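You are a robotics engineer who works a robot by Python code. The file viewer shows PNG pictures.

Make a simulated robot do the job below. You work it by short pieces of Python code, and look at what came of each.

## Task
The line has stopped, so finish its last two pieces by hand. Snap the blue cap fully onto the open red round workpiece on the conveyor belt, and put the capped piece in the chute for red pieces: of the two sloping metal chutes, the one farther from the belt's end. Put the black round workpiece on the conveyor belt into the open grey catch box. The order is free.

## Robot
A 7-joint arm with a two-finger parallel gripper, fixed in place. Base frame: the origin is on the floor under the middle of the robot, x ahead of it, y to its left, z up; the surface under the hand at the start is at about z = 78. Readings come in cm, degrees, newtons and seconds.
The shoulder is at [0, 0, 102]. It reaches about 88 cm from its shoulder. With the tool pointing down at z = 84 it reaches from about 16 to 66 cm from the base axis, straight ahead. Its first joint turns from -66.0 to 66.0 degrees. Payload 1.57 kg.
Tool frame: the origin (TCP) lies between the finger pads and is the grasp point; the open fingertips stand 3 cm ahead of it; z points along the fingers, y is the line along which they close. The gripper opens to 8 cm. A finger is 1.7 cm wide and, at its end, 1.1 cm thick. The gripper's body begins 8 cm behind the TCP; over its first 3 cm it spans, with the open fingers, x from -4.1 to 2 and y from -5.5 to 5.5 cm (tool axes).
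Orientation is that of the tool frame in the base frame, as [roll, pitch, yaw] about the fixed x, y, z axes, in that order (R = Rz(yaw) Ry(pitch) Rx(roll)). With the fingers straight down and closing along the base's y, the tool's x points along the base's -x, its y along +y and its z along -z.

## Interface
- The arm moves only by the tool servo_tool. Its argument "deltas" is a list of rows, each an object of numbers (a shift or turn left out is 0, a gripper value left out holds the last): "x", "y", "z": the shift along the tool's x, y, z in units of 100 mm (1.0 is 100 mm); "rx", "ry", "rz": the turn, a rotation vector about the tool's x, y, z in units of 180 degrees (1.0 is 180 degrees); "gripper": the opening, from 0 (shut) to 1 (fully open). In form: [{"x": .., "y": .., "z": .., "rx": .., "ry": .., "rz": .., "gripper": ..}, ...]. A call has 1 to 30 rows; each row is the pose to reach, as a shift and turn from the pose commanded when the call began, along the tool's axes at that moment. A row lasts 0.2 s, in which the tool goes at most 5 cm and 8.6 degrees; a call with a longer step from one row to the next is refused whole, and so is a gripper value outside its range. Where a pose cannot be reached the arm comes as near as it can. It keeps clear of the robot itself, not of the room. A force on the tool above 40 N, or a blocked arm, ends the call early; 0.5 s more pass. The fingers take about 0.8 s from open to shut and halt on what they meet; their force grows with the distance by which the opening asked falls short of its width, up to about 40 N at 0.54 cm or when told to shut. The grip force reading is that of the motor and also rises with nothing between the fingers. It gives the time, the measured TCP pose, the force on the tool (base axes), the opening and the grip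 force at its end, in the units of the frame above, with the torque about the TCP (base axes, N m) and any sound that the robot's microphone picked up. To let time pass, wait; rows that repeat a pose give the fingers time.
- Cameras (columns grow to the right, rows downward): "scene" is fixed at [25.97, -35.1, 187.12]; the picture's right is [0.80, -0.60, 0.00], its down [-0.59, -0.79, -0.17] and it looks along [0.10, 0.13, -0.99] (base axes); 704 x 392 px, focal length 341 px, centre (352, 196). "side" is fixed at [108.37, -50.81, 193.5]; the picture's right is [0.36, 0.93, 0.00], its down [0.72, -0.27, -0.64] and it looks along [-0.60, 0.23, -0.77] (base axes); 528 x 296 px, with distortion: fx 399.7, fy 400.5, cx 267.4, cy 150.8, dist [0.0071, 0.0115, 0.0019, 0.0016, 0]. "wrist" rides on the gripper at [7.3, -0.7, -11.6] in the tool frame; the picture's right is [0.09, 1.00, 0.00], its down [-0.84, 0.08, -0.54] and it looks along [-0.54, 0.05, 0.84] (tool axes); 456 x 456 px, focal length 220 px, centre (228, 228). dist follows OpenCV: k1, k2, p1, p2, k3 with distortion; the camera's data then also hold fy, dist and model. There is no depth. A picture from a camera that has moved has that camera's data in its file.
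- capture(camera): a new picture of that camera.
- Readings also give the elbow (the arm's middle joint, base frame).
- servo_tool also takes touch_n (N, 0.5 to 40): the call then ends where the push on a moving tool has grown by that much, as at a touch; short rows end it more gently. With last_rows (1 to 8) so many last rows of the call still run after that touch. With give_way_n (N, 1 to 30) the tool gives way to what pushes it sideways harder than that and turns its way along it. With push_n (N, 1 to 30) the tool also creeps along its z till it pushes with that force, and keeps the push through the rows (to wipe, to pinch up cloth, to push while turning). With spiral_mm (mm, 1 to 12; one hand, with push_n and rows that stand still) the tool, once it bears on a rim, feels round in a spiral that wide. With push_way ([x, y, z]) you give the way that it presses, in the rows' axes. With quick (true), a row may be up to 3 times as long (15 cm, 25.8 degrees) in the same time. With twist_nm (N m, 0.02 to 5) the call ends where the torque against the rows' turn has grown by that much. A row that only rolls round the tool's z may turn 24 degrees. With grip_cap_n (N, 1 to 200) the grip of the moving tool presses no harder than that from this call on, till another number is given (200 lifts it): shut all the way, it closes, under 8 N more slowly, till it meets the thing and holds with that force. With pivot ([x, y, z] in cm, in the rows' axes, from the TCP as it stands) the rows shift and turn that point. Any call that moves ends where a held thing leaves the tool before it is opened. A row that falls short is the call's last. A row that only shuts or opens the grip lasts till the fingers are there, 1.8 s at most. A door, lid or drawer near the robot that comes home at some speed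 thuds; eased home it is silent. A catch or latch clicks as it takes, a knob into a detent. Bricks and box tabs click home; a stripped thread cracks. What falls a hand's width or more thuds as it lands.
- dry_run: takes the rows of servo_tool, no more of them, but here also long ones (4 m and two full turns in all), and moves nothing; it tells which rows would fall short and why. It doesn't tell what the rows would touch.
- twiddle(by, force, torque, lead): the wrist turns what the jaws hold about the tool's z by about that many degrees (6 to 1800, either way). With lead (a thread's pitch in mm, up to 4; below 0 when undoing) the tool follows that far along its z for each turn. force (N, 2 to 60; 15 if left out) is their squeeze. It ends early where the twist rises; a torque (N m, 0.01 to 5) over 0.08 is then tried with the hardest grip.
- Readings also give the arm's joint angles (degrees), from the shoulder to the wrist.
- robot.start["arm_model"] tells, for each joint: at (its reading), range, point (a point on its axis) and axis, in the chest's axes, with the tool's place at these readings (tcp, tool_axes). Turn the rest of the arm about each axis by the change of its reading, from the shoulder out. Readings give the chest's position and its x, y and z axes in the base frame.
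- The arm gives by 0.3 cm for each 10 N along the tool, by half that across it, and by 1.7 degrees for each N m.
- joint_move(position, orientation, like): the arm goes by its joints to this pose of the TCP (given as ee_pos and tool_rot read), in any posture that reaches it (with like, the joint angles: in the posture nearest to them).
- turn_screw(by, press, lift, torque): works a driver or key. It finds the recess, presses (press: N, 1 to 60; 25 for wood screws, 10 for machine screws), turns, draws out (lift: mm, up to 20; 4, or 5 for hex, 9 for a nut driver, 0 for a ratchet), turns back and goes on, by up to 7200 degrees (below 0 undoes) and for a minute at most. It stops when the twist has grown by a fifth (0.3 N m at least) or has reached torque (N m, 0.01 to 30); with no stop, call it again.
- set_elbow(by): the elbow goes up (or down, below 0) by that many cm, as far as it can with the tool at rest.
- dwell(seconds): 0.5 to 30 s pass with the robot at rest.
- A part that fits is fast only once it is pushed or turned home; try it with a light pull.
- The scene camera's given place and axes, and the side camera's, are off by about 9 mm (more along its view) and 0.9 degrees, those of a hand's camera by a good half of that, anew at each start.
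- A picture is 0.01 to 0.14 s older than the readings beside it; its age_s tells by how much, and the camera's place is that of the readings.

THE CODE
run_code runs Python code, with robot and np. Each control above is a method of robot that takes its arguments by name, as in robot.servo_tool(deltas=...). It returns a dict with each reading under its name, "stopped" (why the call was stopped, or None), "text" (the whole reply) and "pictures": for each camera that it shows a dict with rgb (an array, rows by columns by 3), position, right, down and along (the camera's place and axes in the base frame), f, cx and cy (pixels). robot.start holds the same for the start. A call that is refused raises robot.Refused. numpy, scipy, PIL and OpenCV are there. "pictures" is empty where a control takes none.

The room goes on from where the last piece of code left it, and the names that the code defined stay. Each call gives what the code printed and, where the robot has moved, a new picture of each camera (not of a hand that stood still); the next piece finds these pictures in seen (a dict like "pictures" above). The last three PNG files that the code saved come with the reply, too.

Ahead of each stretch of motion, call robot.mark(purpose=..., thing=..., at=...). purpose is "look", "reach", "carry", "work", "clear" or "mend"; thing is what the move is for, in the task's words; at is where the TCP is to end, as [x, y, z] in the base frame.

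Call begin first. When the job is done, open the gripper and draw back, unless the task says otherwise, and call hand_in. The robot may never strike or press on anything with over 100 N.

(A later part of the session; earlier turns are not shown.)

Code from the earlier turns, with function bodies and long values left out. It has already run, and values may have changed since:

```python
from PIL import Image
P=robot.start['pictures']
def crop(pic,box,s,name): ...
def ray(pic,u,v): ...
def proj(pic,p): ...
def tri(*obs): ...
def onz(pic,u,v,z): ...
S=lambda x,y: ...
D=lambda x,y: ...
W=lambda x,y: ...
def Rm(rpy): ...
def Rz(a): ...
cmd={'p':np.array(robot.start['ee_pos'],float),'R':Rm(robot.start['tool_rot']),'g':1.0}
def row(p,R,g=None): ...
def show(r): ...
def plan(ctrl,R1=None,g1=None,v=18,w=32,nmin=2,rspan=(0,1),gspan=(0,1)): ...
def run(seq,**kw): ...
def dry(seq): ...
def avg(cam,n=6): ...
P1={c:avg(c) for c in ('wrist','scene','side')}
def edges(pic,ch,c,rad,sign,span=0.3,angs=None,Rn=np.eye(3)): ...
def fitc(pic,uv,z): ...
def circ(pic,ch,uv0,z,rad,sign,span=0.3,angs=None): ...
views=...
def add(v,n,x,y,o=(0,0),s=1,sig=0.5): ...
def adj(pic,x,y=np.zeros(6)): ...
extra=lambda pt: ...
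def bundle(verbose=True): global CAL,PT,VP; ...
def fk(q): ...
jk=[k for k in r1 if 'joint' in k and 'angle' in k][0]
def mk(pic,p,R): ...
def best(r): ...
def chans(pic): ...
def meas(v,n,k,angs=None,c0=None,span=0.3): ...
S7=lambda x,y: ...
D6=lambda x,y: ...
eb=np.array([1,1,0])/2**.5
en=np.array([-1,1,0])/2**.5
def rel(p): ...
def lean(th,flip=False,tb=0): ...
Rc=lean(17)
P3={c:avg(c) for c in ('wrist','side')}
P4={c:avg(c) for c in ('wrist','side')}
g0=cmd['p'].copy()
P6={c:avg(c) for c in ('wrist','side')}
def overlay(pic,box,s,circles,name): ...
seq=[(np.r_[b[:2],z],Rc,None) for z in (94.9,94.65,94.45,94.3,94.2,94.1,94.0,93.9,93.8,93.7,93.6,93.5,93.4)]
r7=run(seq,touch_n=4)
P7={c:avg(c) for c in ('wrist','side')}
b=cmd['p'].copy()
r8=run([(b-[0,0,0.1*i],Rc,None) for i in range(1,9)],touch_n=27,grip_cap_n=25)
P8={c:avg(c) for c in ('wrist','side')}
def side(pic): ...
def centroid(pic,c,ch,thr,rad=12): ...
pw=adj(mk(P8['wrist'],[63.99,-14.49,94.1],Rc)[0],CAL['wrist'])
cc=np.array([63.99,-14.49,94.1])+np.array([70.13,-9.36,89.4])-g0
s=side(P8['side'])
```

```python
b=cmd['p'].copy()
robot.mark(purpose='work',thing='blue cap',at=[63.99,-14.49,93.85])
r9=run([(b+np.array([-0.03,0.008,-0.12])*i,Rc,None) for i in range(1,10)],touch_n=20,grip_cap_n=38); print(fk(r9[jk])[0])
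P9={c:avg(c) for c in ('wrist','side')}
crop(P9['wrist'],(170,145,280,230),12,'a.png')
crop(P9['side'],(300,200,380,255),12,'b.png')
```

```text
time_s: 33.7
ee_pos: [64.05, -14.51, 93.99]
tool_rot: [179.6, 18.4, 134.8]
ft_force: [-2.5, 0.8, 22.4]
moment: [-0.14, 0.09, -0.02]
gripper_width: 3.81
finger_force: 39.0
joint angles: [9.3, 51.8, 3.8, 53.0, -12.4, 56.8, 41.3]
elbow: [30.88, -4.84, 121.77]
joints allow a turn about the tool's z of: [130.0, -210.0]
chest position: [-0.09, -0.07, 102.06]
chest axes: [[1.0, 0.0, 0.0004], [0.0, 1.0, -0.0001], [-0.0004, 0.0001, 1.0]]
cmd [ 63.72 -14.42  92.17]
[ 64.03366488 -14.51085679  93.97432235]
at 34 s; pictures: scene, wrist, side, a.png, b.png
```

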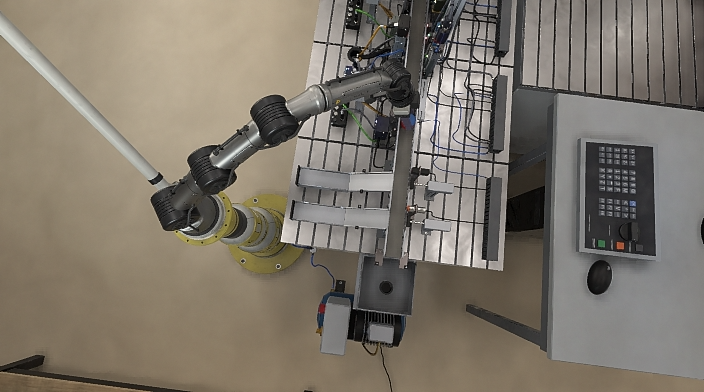

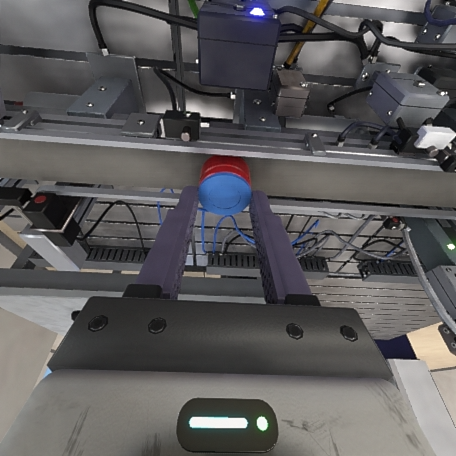

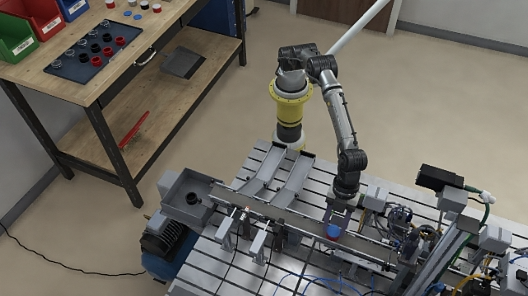

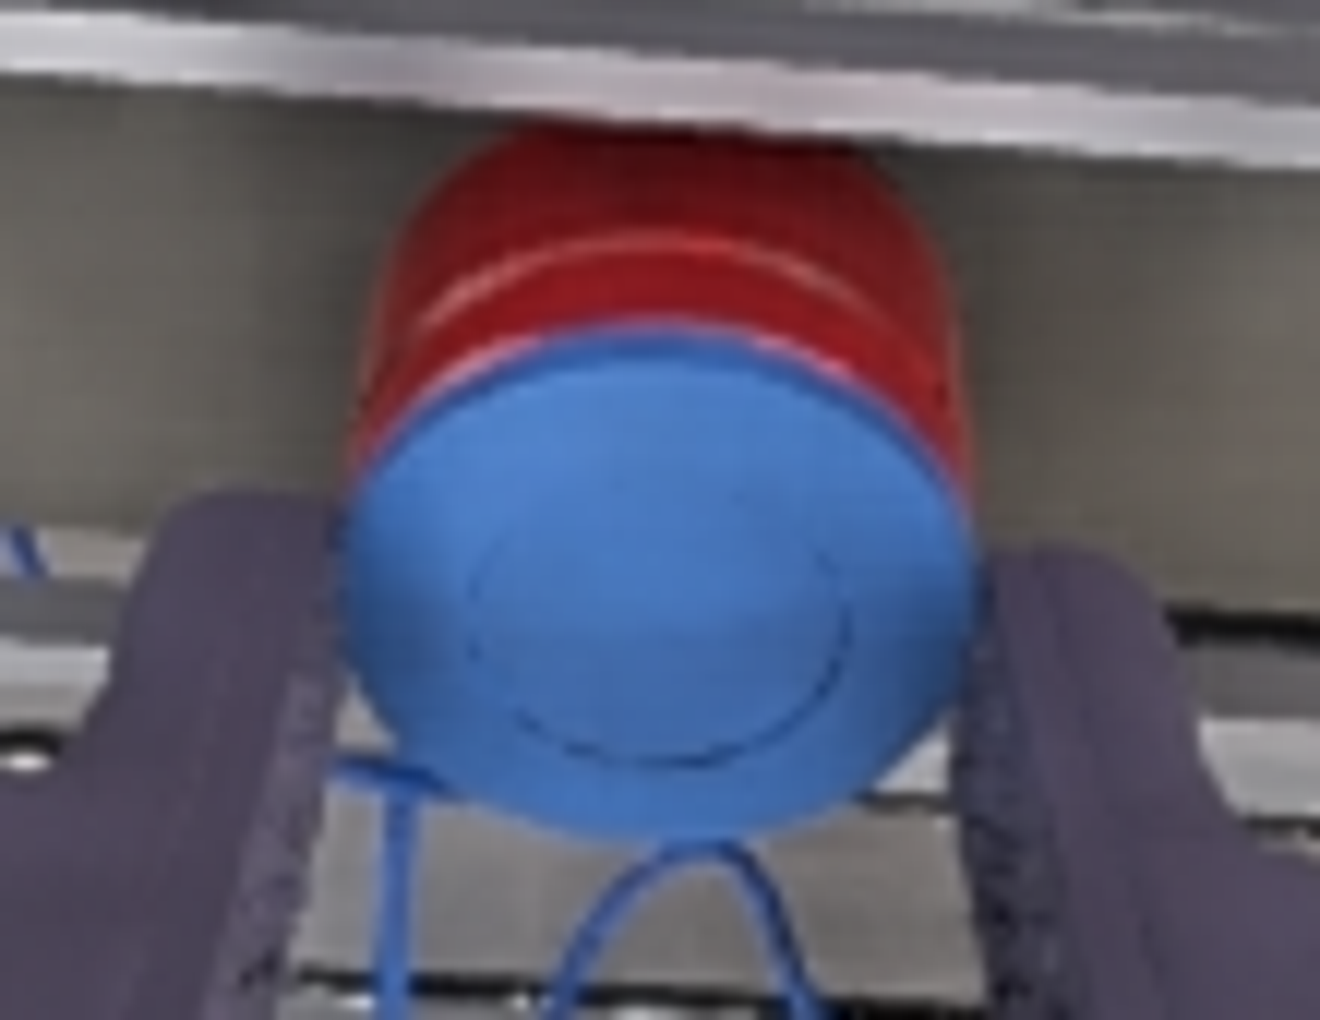

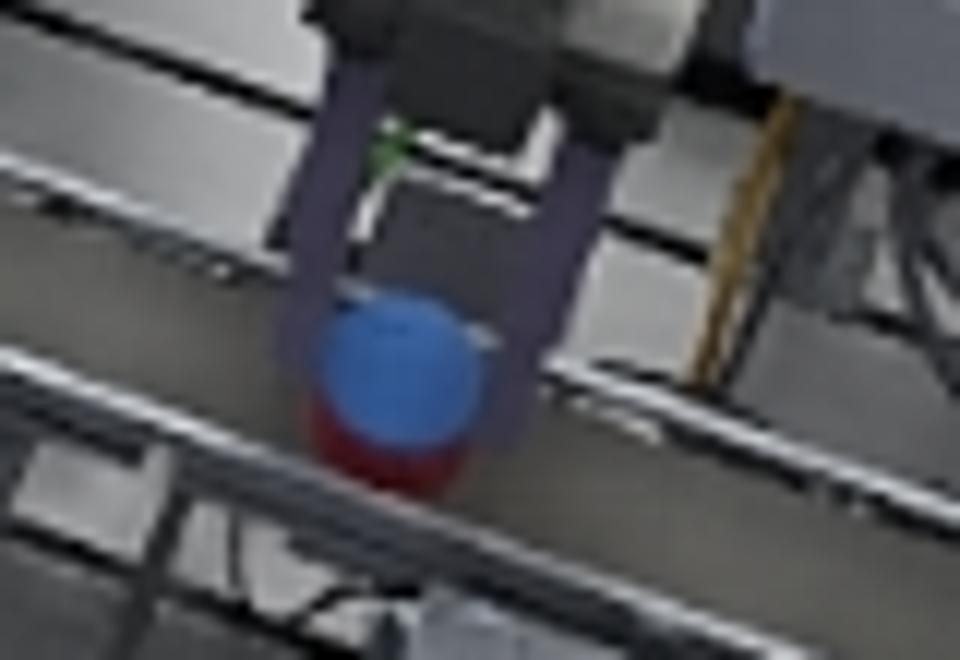

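```python
def strip(ps,cam,box,s,name):
    ims=[Image.fromarray(p[cam]['rgb']).crop(box) for p in ps]; ims=[i.resize((i.width*s,i.height*s),Image.BICUBIC) for i in ims]
    Image.fromarray(np.hstack([np.array(i) for i in ims])).save(name)
strip([P4,P7,P8,P9],'side',(322,220,346,246),16,'a.png')
strip([P6,P7,P8,P9],'wrist',(214,150,236,182),18,'b.png')
for nm,pp in (('6',P6),('7',P7),('8',P8),('9',P9)):
    a=pp['wrist']['rgb'][153:179,222:228].mean(1); print(nm,'G',a[:,1].round().astype(int).tolist())
for nm,pp in (('4',P4),('6',P6),('7',P7),('8',P8),('9',P9)):
    a=pp['side']['rgb'][221:245,332:335].mean(1); print(nm,'G',a[:,1].round().astype(int).tolist())
```

```text
6 G [19, 34, 61, 33, 26, 26, 24, 41, 88, 32, 12, 15, 18, 25, 2, 0, 3, 1, 35, 96, 101, 99, 122, 133, 130, 129]
7 G [151, 157, 82, 18, 10, 13, 13, 15, 16, 17, 26, 67, 47, 23, 22, 23, 22, 34, 71, 83, 78, 85, 116, 129, 126, 124]
8 G [158, 167, 72, 11, 12, 14, 14, 17, 17, 16, 22, 59, 53, 24, 24, 25, 24, 28, 76, 85, 81, 87, 116, 130, 126, 125]
9 G [167, 169, 60, 5, 14, 14, 14, 18, 18, 16, 19, 42, 54, 25, 24, 26, 25, 26, 60, 86, 85, 90, 116, 128, 126, 125]
4 G [43, 43, 37, 74, 85, 66, 0, 0, 10, 35, 38, 39, 41, 41, 33, 83, 52, 21, 17, 9, 87, 165, 92, 60]
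6 G [58, 66, 100, 98, 89, 94, 92, 91, 90, 90, 91, 93, 92, 92, 59, 8, 8, 26, 17, 11, 66, 117, 78, 62]
7 G [58, 58, 58, 90, 101, 97, 93, 93, 90, 86, 85, 86, 82, 83, 82, 73, 37, 30, 21, 13, 73, 129, 80, 61]
8 G [58, 58, 57, 82, 101, 97, 87, 93, 89, 84, 85, 86, 85, 84, 84, 78, 40, 28, 18, 12, 76, 128, 80, 61]
9 G [58, 57, 56, 75, 100, 98, 88, 95, 91, 87, 87, 87, 85, 85, 85, 79, 45, 26, 18, 13, 72, 120, 77, 62]
at 34 s; pictures: a.png, b.png
```

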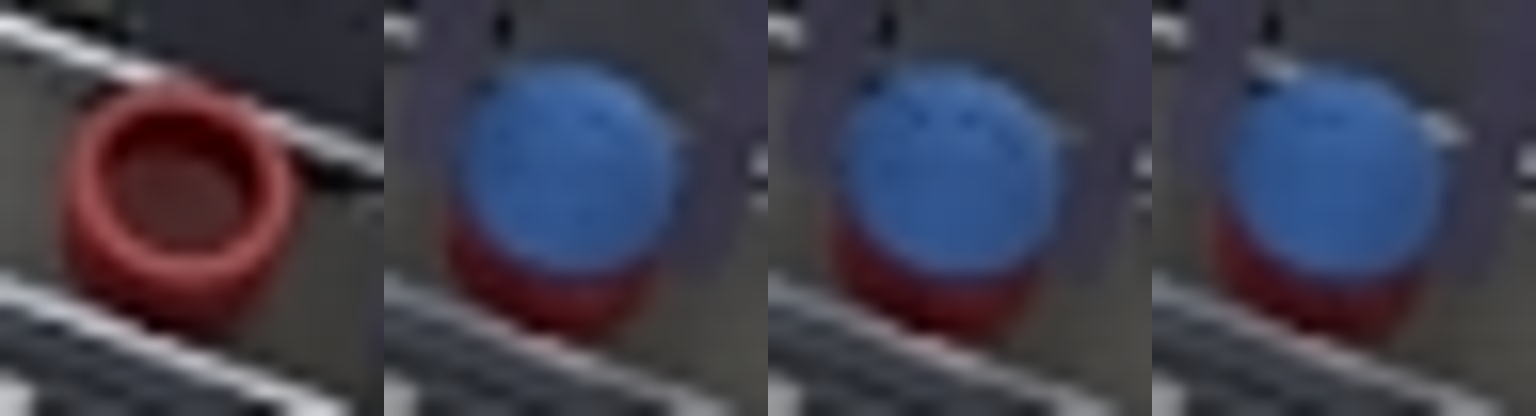

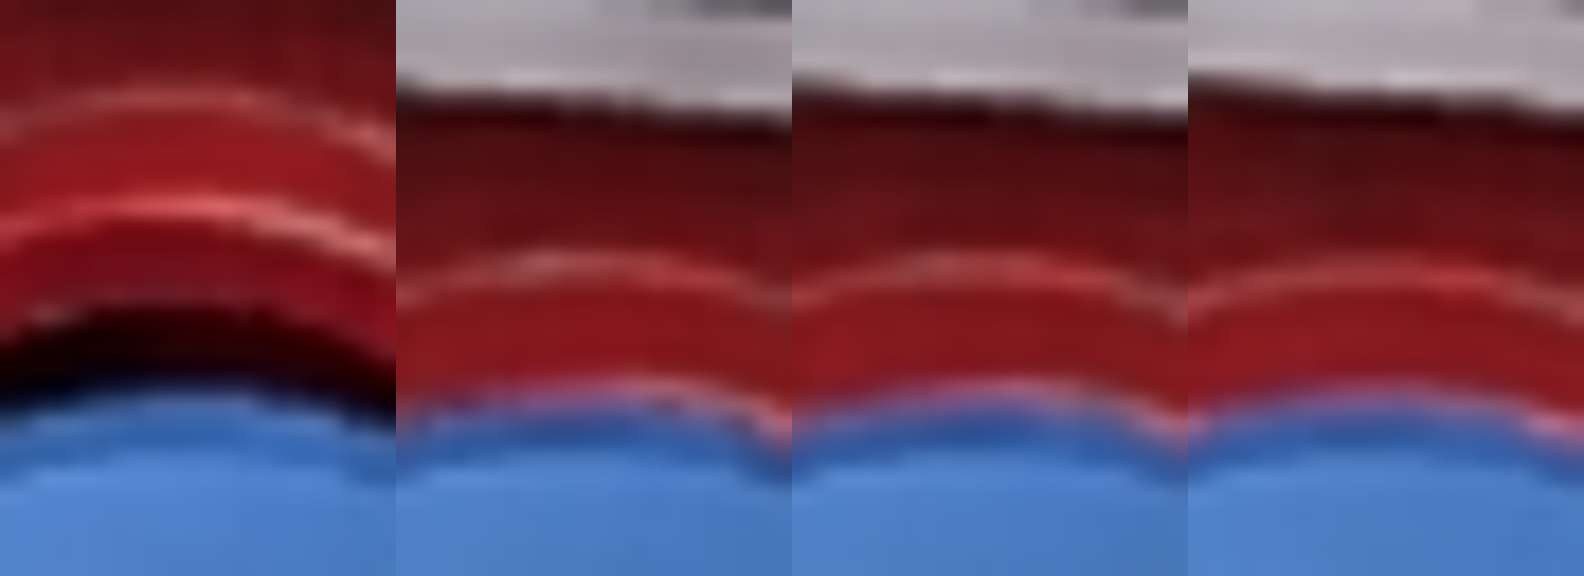

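```python
b=cmd['p'].copy(); piv=b+2.7*Rc[:,2]; seq=[]
for i in range(1,8):
    s=i/7; R=lean(17-2.0*s,tb=-0.5*s); seq.append((piv+np.array([-0.15,0.03,-1.15])*s-2.7*R[:,2],R,None))
robot.mark(purpose='work',thing='blue cap',at=[63.99,-14.49,93.85])
r10=run(seq); print(fk(r10[jk])[0])
P10={c:avg(c) for c in ('wrist','side')}
strip([P7,P8,P9,P10],'side',(322,220,346,246),16,'a.png')
strip([P7,P8,P9,P10],'wrist',(214,150,236,182),18,'b.png')
crop(P10['wrist'],(170,145,280,230),12,'c.png')
print(P10['wrist']['rgb'][153:179,222:228].mean(1)[:,1].round().astype(int).tolist())
```

```text
time_s: 35.3
ee_pos: [64.03, -14.54, 94.04]
tool_rot: [179.8, 17.3, 135.0]
ft_force: [-5.7, 0.1, 36.6]
moment: [-0.32, 0.19, -0.06]
gripper_width: 3.88
finger_force: 40.1
joint angles: [9.5, 53.2, 3.0, 51.1, -11.3, 59.0, 40.1]
elbow: [31.17, -5.38, 120.94]
joints allow a turn about the tool's z of: [130.0, -210.0]
chest position: [-0.06, 0.02, 102.08]
chest axes: [[1.0, 0.0, 0.0007], [0.0, 1.0, -0.0001], [-0.0007, 0.0001, 1.0]]
cmd [ 63.65 -14.44  91.05]
[ 64.15840125 -14.50103968  93.94293237]
[167, 172, 66, 6, 12, 13, 14, 16, 18, 18, 16, 28, 54, 29, 21, 24, 24, 24, 49, 82, 81, 86, 114, 128, 125, 123]
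at 35 s; pictures: scene, wrist, side, a.png, b.png, c.png
```

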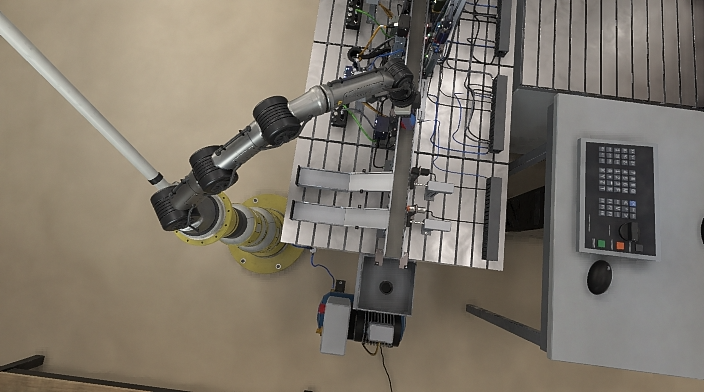

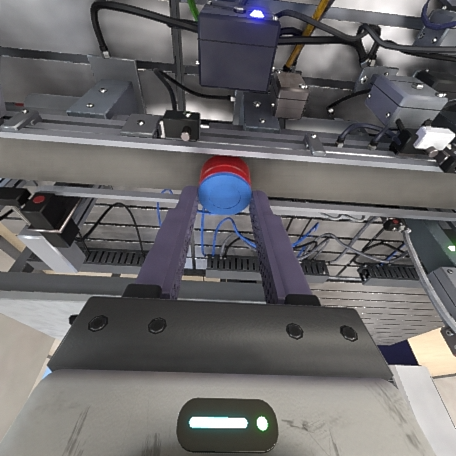

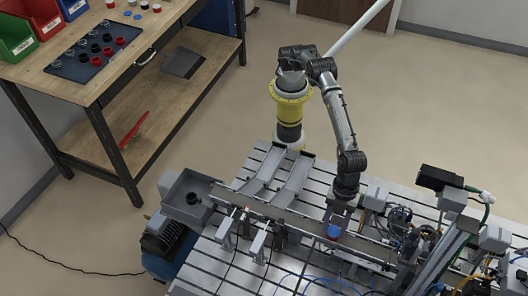

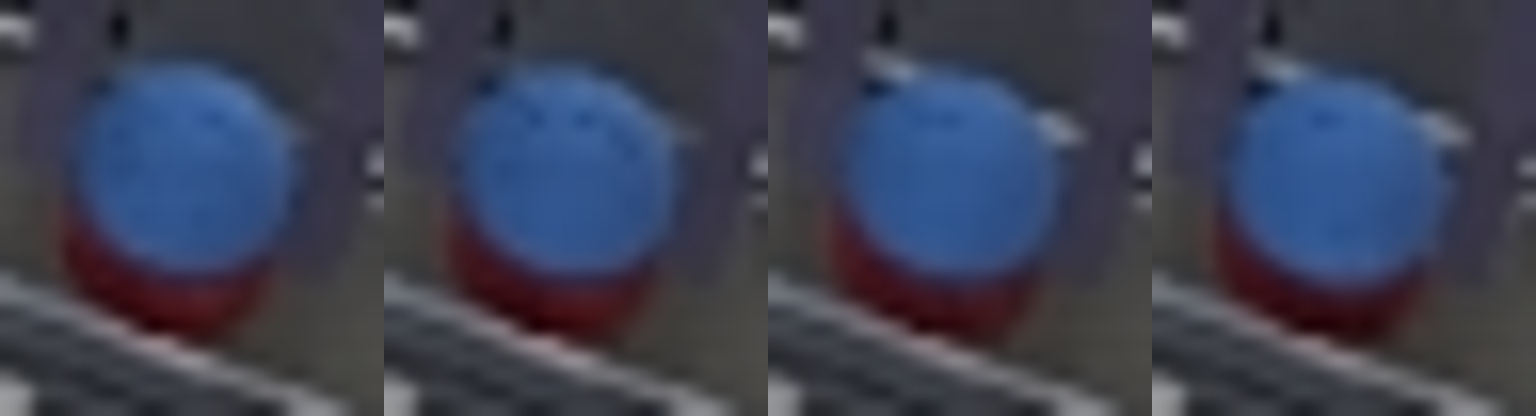

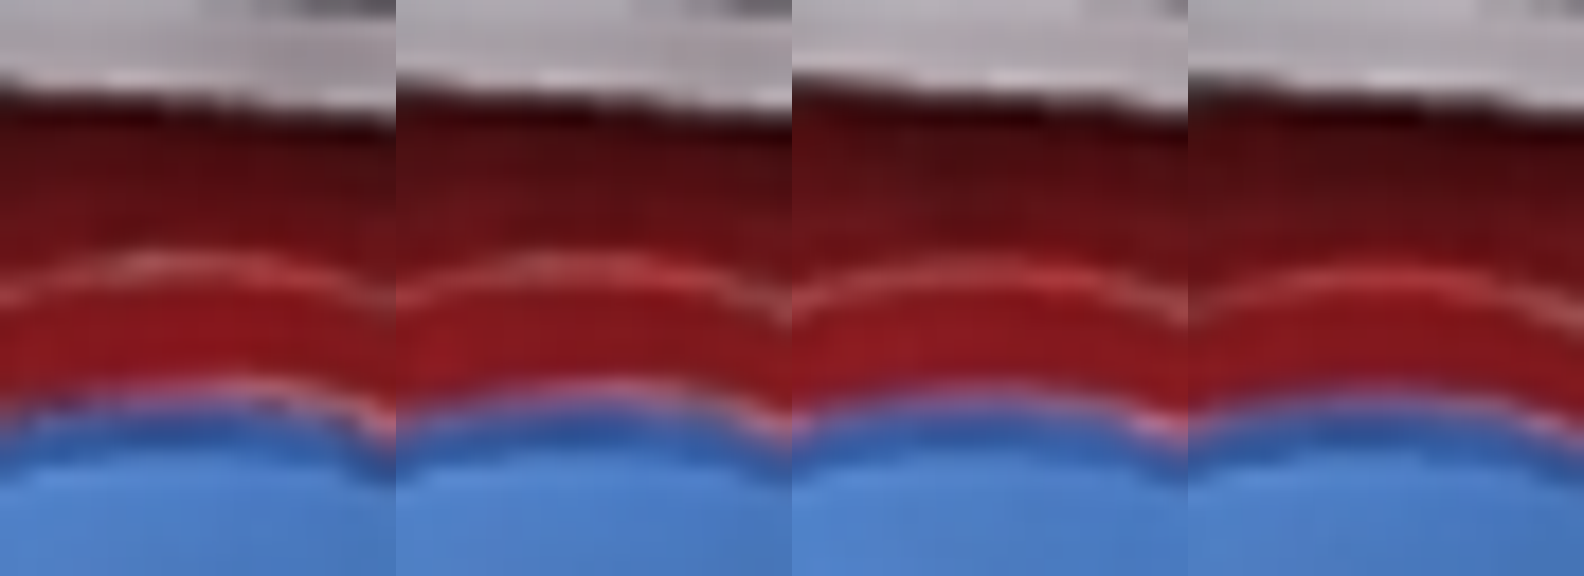

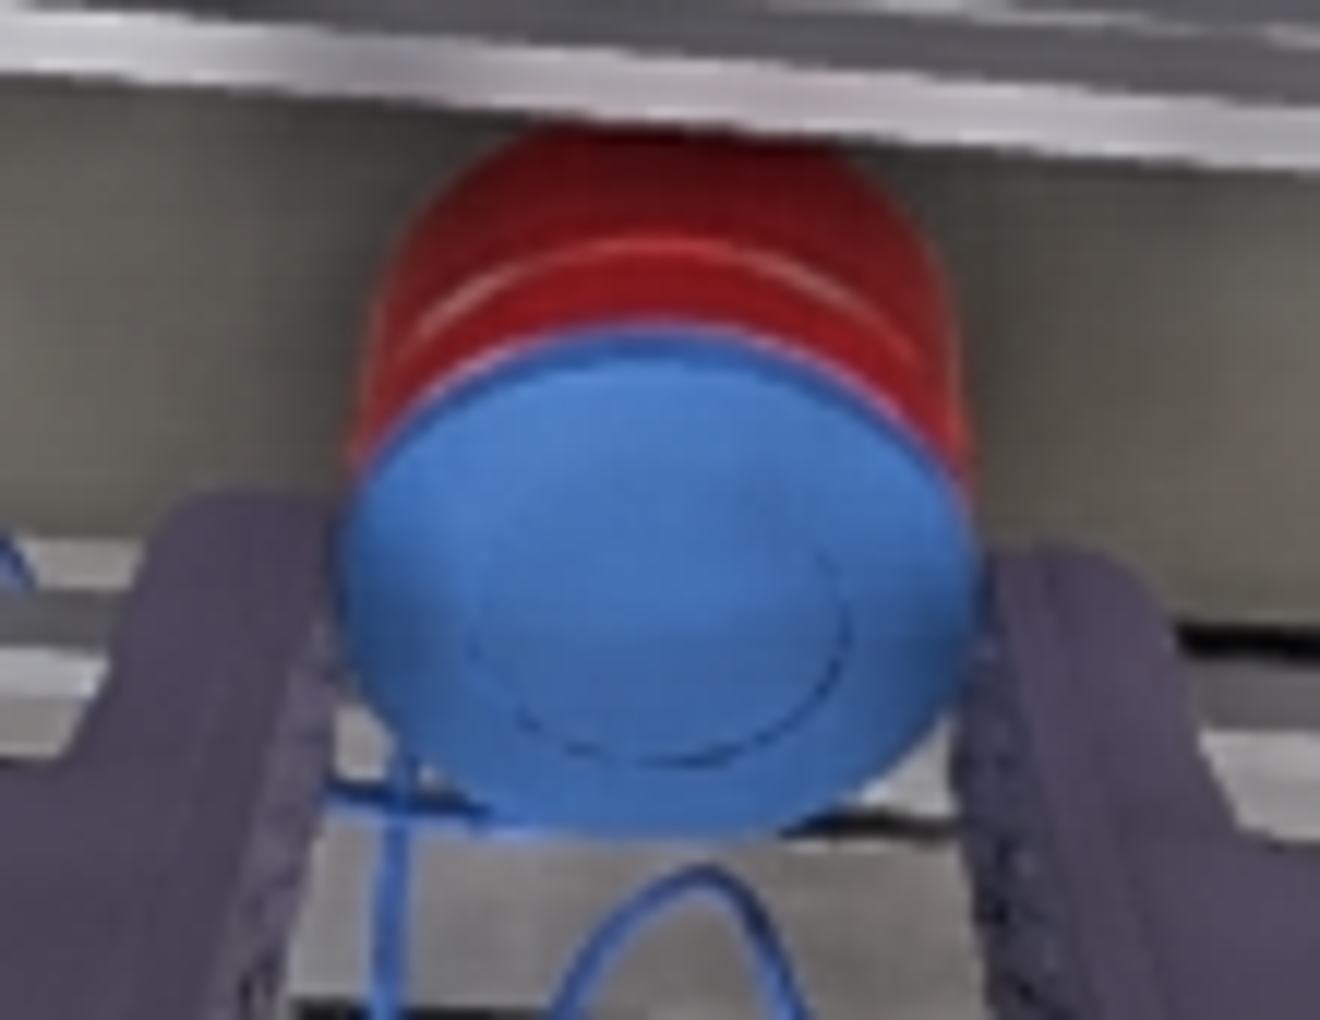

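```python
q=np.array([64.02,-14.52,94.0])
robot.mark(purpose='work',thing='blue cap',at=list(q))
seq=plan([q],Rc,v=4.5)
r11=run(seq+[(q,Rc,0.56)],grip_cap_n=14); print(fk(r11[jk])[0])
P11={c:avg(c) for c in ('wrist','side')}
strip([P7,P9,P10,P11],'side',(322,220,346,246),16,'a.png')
strip([P7,P9,P10,P11],'wrist',(214,150,236,182),18,'b.png')
crop(P11['wrist'],(170,145,280,230),12,'c.png')
print(P11['wrist']['rgb'][153:179,222:228].mean(1)[:,1].round().astype(int).tolist())
```

```text
time_s: 37.0
ee_pos: [64.0, -14.54, 94.09]
tool_rot: [179.8, 17.0, 135.0]
ft_force: [-0.4, 1.2, 0.0]
moment: [-0.02, -0.01, 0.0]
gripper_width: 4.41
finger_force: 0.1
joint angles: [9.5, 53.1, 3.1, 51.0, -11.3, 59.3, 40.2]
elbow: [31.34, -5.14, 120.95]
joints allow a turn about the tool's z of: [130.0, -210.0]
chest position: [-0.07, 0.1, 101.97]
chest axes: [[1.0, 0.0, 0.0], [0.0, 1.0, 0.0], [0.0, 0.0, 1.0]]
heard: snap
cmd [ 64.02 -14.52  94.  ]
[ 64.07330818 -14.49858406  94.00179756]
[176, 184, 101, 24, 10, 10, 12, 13, 16, 18, 22, 22, 18, 22, 66, 44, 20, 23, 24, 24, 49, 89, 88, 93, 118, 124]
at 37 s; pictures: scene, wrist, side, a.png, b.png, c.png
```

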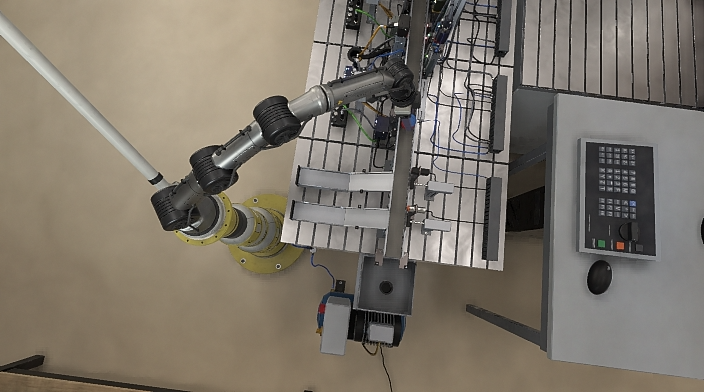

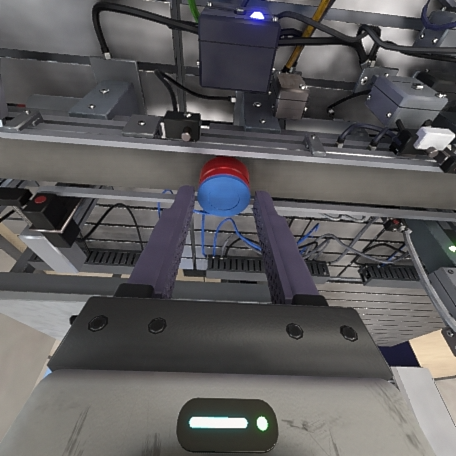

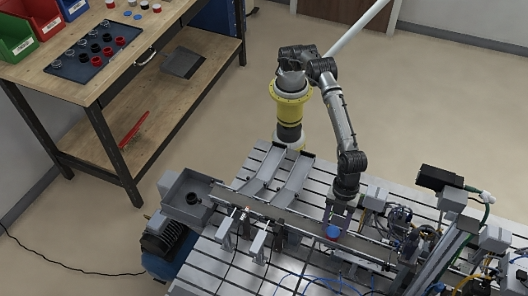

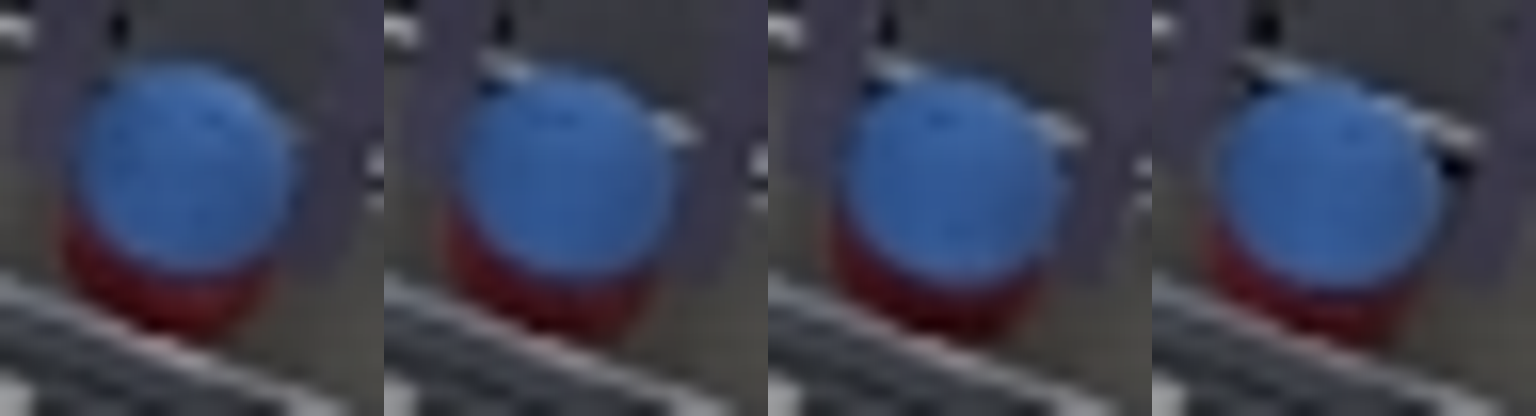

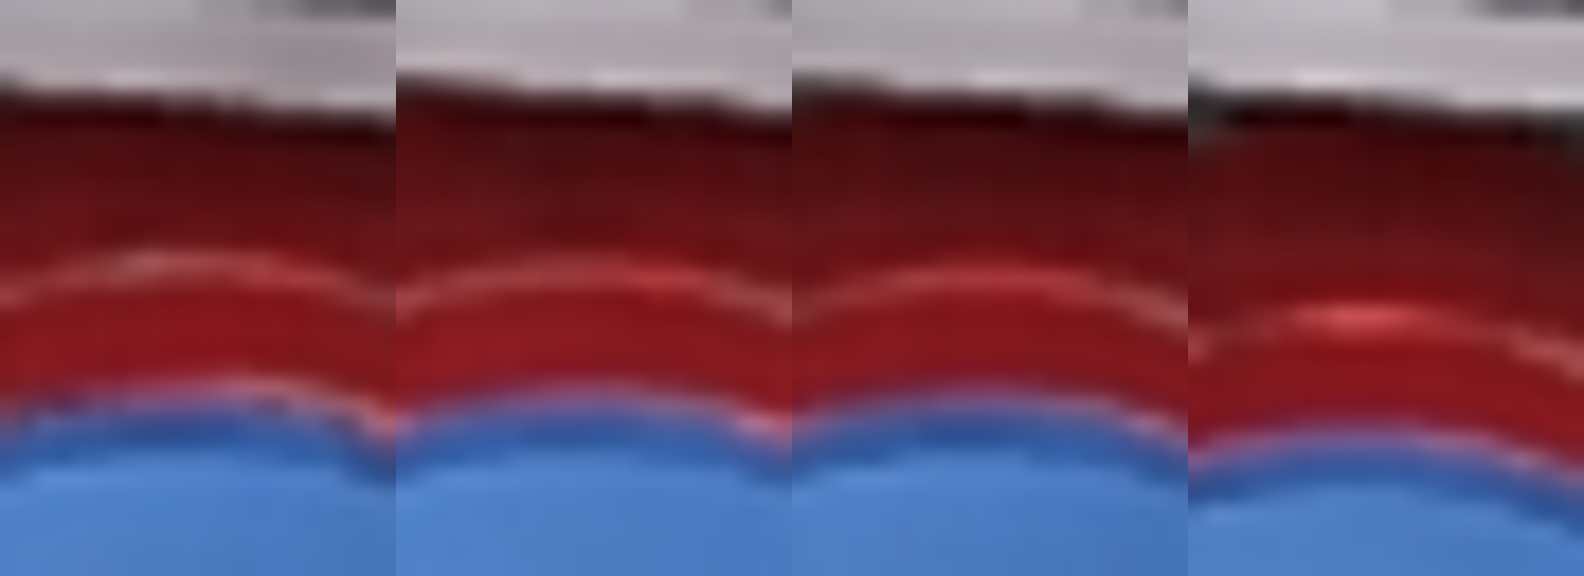

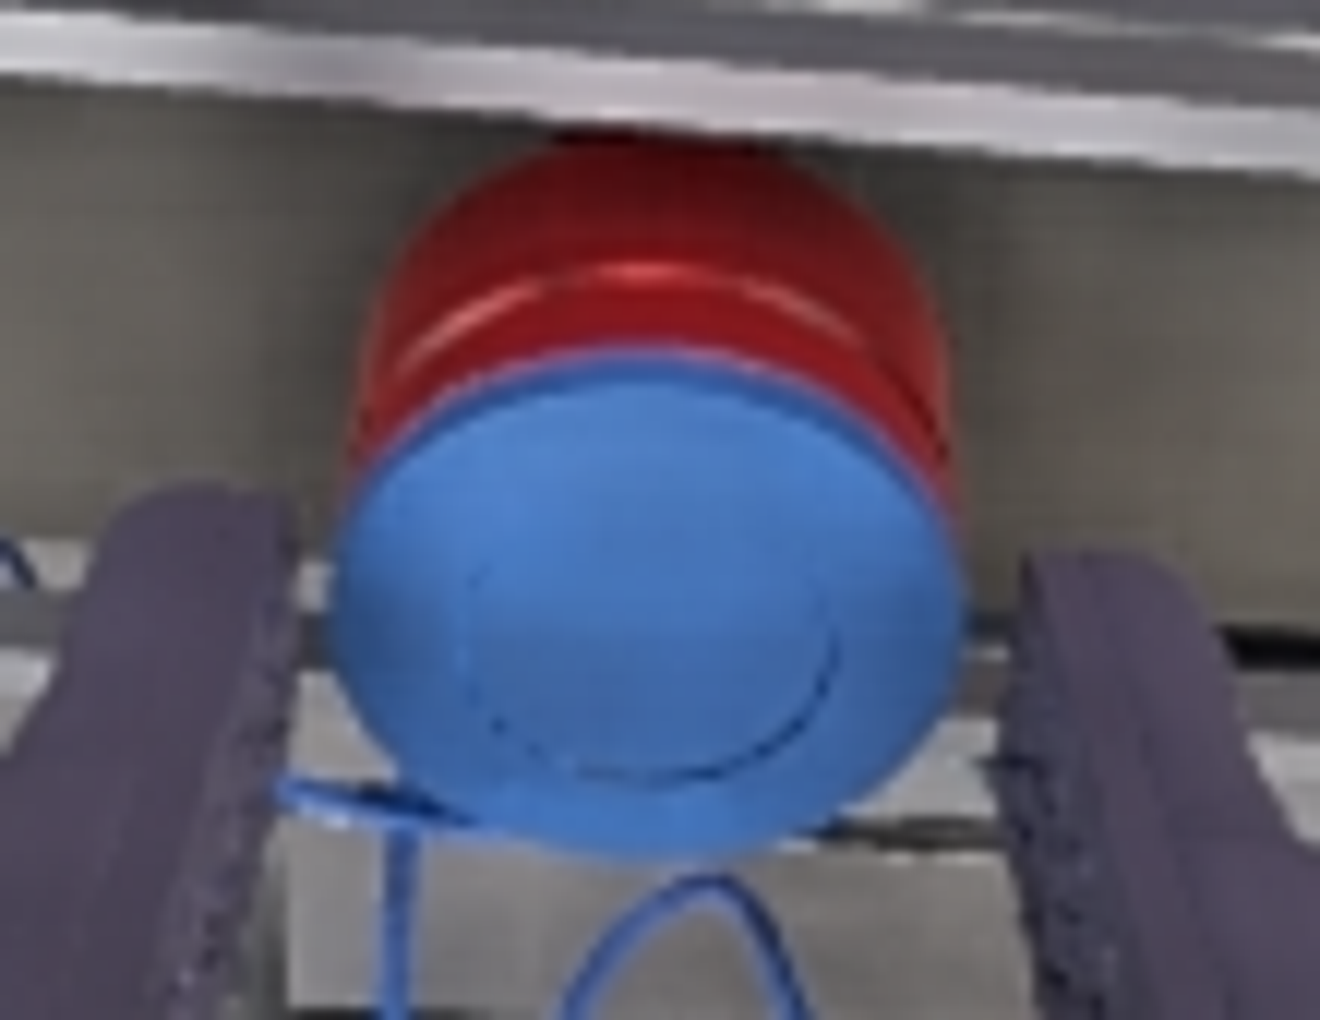

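```python
for nm,pp,pz in (('7',P7,[63.99,-14.49,94.08]),('10',P10,[64.05,-14.52,94.0]),('11',P11,[64.02,-14.52,94.03])):
    pw=adj(mk(pp['wrist'],pz,Rc)[0],CAL['wrist']); im=pw['rgb'].astype(float)
    c,rr,res,e=circ(pw,im[...,2],proj(pw,[64.55,-15.1,91.4]),91.4,2,-1,0.25,np.r_[np.arange(20,70,3),np.arange(200,250,3)]); 
    e2=edges(pw,im[...,1],c,2,-1,0.22,np.arange(100,170,3)); c2,rr2,res2=fitc(pw,np.r_[e,e2],91.4)
    s=side(pp['side']); im=s['rgb'].astype(float); uv=centroid(s,c,im[...,2]-im[...,0],(25,70))
    print(nm,c.round(2),round(rr,3),c2.round(2),round(rr2,3),'side',onz(s,*uv,91.4),tri((s,*uv),(pw,*proj(pw,c2))))
Sc=avg('scene'); crop(P1['scene'],(285,155,405,235),11,'a.png')
crop(P11['side'],(260,140,330,220),14,'b.png')
crop(P['wrist'],(280,110,400,215),10,'c.png')
```

```text
7 [ 64.92 -15.48  91.4 ] 2.049 [ 64.87 -15.42  91.4 ] 2.044 side [ 64.24 -14.8   91.4 ] (array([ 64.48, -15.02,  91.98]), [0.02, 0.02])
10 [ 64.39 -14.86  91.4 ] 1.935 [ 64.33 -14.81  91.4 ] 1.94 side [ 64.39 -14.93  91.4 ] (array([ 64.37, -14.88,  91.31]), [0.03, 0.03])
11 [ 64.51 -15.06  91.4 ] 1.921 [ 64.41 -15.    91.4 ] 1.964 side [ 64.45 -15.09  91.4 ] (array([ 64.44, -15.06,  91.33]), [0.02, 0.02])
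at 37 s; pictures: a.png, b.png, c.png
```

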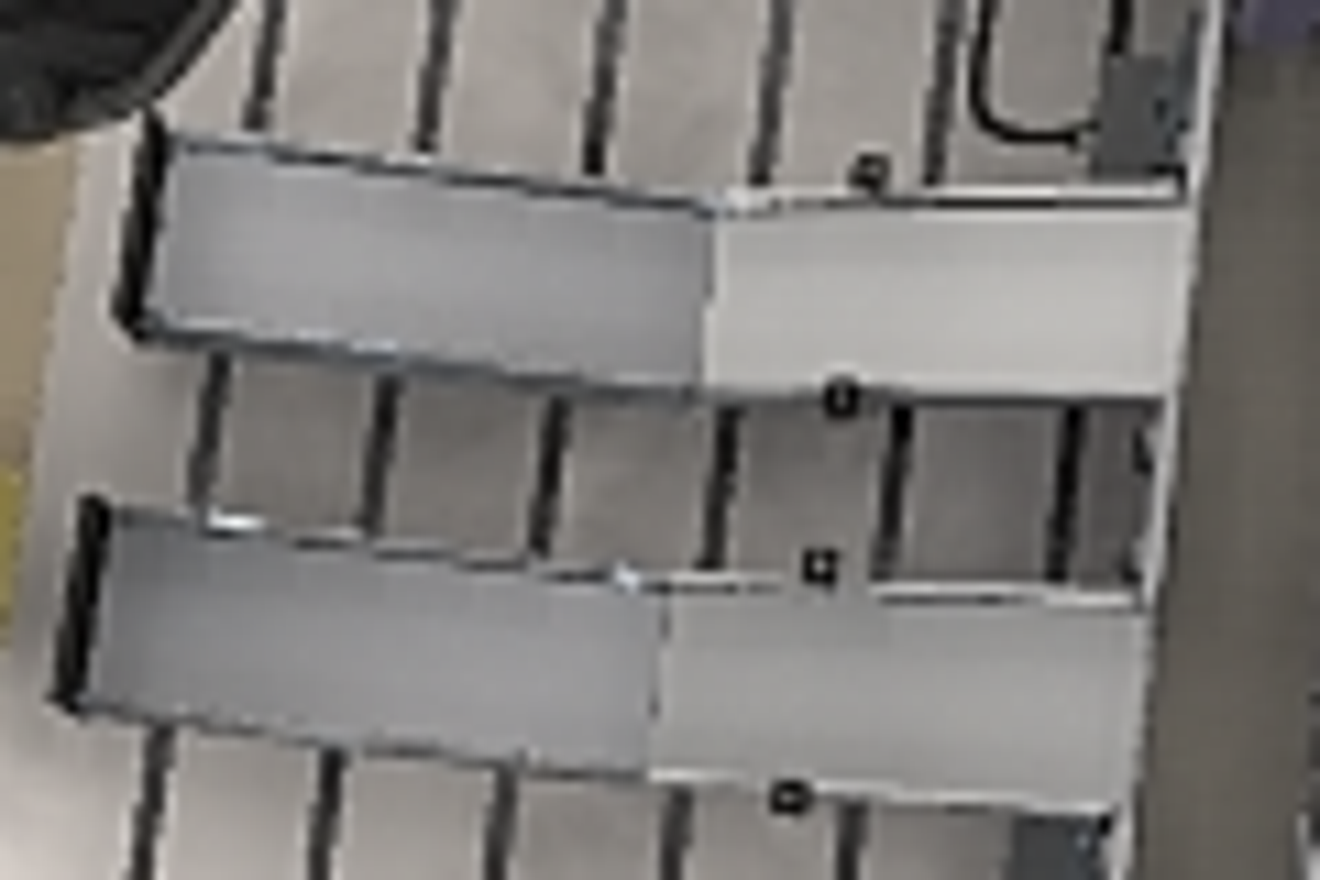

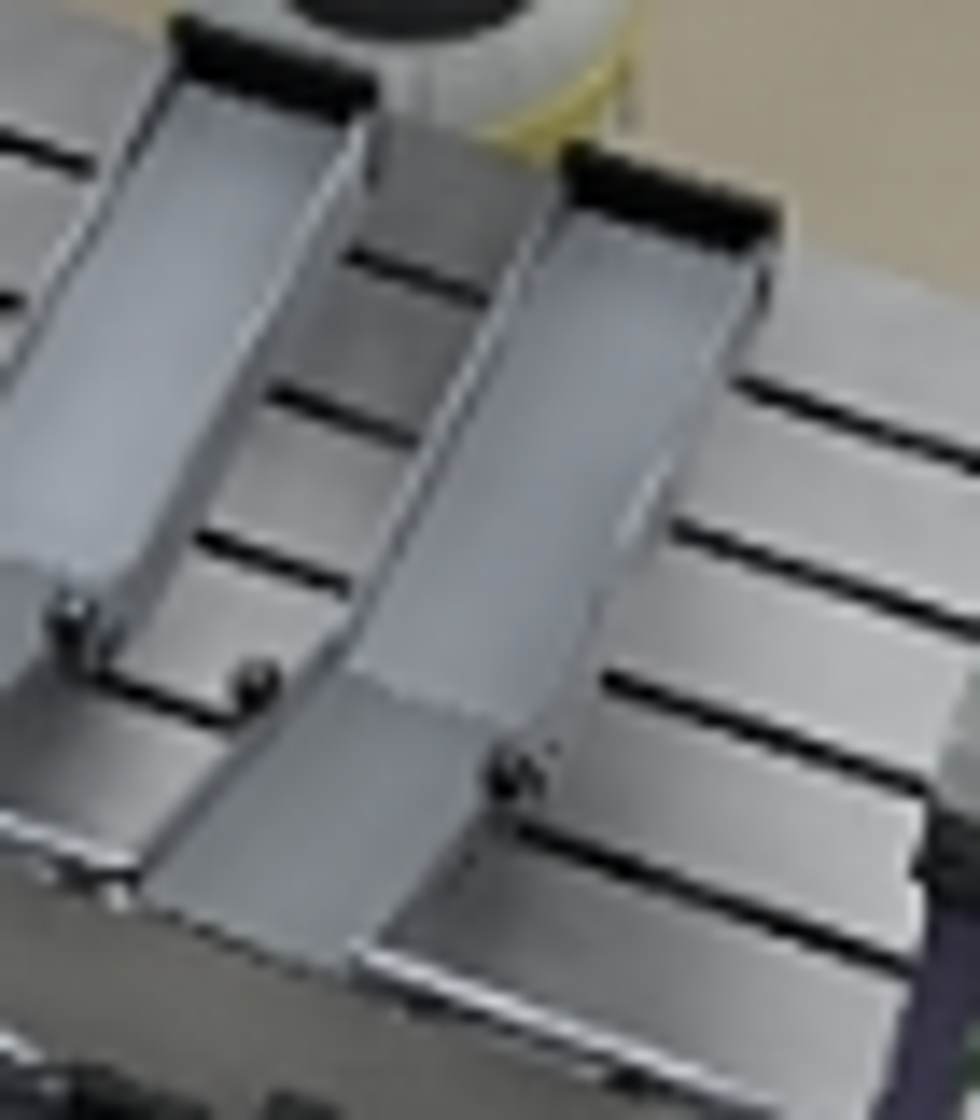

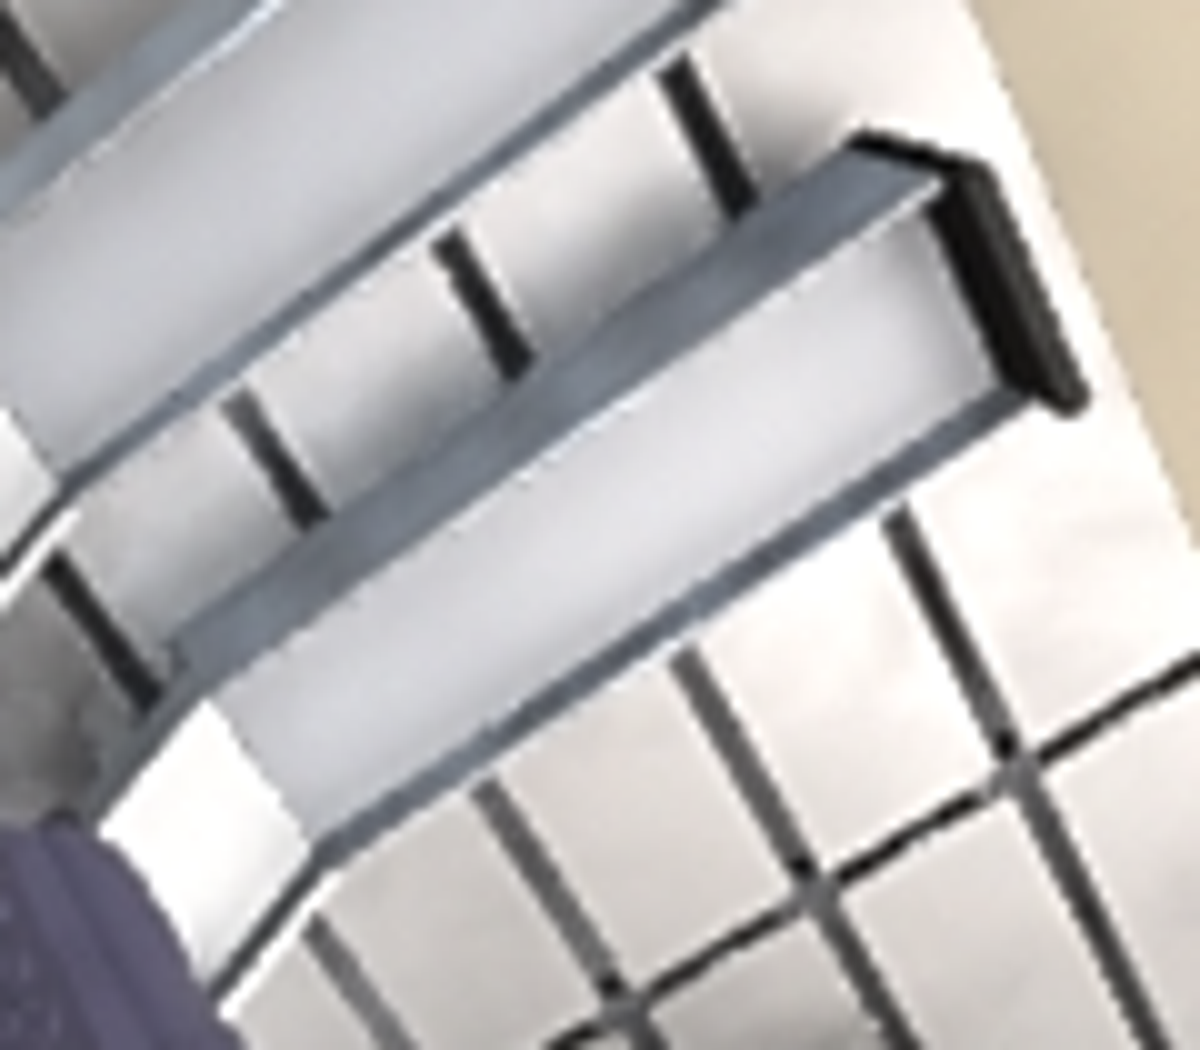

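```python
Sx=lambda x,y:(VP['S'],285+x/11,155+y/11); Dx=lambda x,y:(VP['D'],260+x/14,140+y/14); Wx=lambda x,y:(VP['W0'],280+x/10,110+y/10)
bn=lambda p:np.round([p@eb,p@en,p[2]],2)
for n,o in dict(floorEndR=(Sx(172,155),Dx(738,258),Wx(1003,383)),floorEndL=(Sx(147,315),Dx(582,214)),stopR=(Sx(153,112),Dx(778,212),Wx(1075,408)),stopL=(Sx(124,310),Dx(568,147),Wx(968,168)),kneeR=(Sx(718,222),Dx(505,724),Wx(312,845)),kneeL=(Sx(700,378),Dx(350,672))).items():
    p,e=tri(*o); print(n,p,bn(p),e)
for n in('knob3','knob4','kneeL','kneeR','railC'): print(n,bn(PT[n]))
for z in (80,80.5,81,81.5,82): print(z,'wall top R',bn(onz(*Wx(800,556),z)),'floor R',bn(onz(*Wx(775,530),z)),'wall top L',bn(onz(*Wx(700,350),z)))
q=cmd['p']-0.22*en-0.05*eb
robot.mark(purpose='work',thing='blue cap',at=list(q+[0,0,1.6]))
r=run([(q,Rc,None),(q,Rc,0.0)],grip_cap_n=15)
if r['gripper_width']>3.7:
    r12=run(plan([q+[0,0,1.6]],v=3))
P12={c:avg(c) for c in ('wrist','side')}
crop(P12['wrist'],(170,135,280,230),12,'a.png')
crop(P12['side'],(300,200,380,255),12,'b.png')
```

```text
floorEndR [31.19 -4.83 80.97] [ 18.64 -25.47  80.97] [0.13, 0.15, 0.1]
floorEndL [27.79 -7.82 80.02] [ 14.12 -25.18  80.02] [0.05, 0.05]
stopR [31.33 -3.96 82.41] [ 19.35 -24.95  82.41] [0.13, 0.07, 0.11]
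stopL [27.3  -8.04 82.3 ] [ 13.62 -24.99  82.3 ] [0.1, 0.05, 0.08]
kneeR [ 42.28 -16.07  81.25] [ 18.53 -41.26  81.25] [0.2, 0.3, 0.11]
kneeL [ 39.19 -19.08  80.63] [ 14.22 -41.2   80.63] [0.02, 0.02]
knob3 [ 13.37 -45.21  85.34]
knob4 [ 19.69 -45.17  85.34]
kneeL [ 14.13 -41.28  81.08]
kneeR [ 19.   -41.16  80.78]
railC [ 19.06 -53.51  89.64]
80 wall top R [ 20.17 -29.77  80.  ] floor R [ 19.27 -29.96  80.  ] wall top L [ 14.64 -29.66  80.  ]
80.5 wall top R [ 19.85 -29.9   80.5 ] floor R [ 18.96 -30.09  80.5 ] wall top L [ 14.38 -29.79  80.5 ]
81 wall top R [ 19.53 -30.04  81.  ] floor R [ 18.65 -30.21  81.  ] wall top L [ 14.11 -29.92  81.  ]
81.5 wall top R [ 19.21 -30.16  81.5 ] floor R [ 18.34 -30.34  81.5 ] wall top L [ 13.86 -30.05  81.5 ]
82 wall top R [ 18.89 -30.29  82.  ] floor R [ 18.03 -30.48  82.  ] wall top L [ 13.6  -30.19  82.  ]
time_s: 38.3
ee_pos: [64.16, -14.73, 94.18]
tool_rot: [179.9, 17.0, 135.0]
ft_force: [0.0, -0.5, 0.4]
moment: [0.0, -0.02, 0.0]
gripper_width: 3.85
finger_force: 12.2
joint angles: [9.7, 53.4, 2.9, 50.4, -11.2, 59.8, 40.0]
elbow: [31.3, -5.42, 120.76]
joints allow a turn about the tool's z of: [130.0, -210.0]
chest position: [-0.07, 0.1, 101.97]
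chest axes: [[1.0, 0.0, 0.0], [0.0, 1.0, 0.0], [0.0, 0.0, 1.0]]
cmd [ 64.14 -14.71  94.  ]
time_s: 39.4
ee_pos: [64.18, -14.69, 95.8]
tool_rot: [180.0, 16.9, 134.9]
ft_force: [-0.6, -0.3, -0.6]
moment: [0.0, 0.01, 0.04]
gripper_width: 3.85
finger_force: 12.5
joint angles: [9.7, 53.4, 1.8, 49.0, -11.0, 62.4, 39.4]
elbow: [31.23, -5.52, 121.08]
joints allow a turn about the tool's z of: [130.0, -210.0]
chest position: [-0.07, 0.1, 101.97]
chest axes: [[1.0, 0.0, 0.0], [0.0, 1.0, 0.0], [0.0, 0.0, 1.0]]
cmd [ 64.14 -14.71  95.6 ]
at 39 s; pictures: scene, wrist, side, a.png, b.png
```

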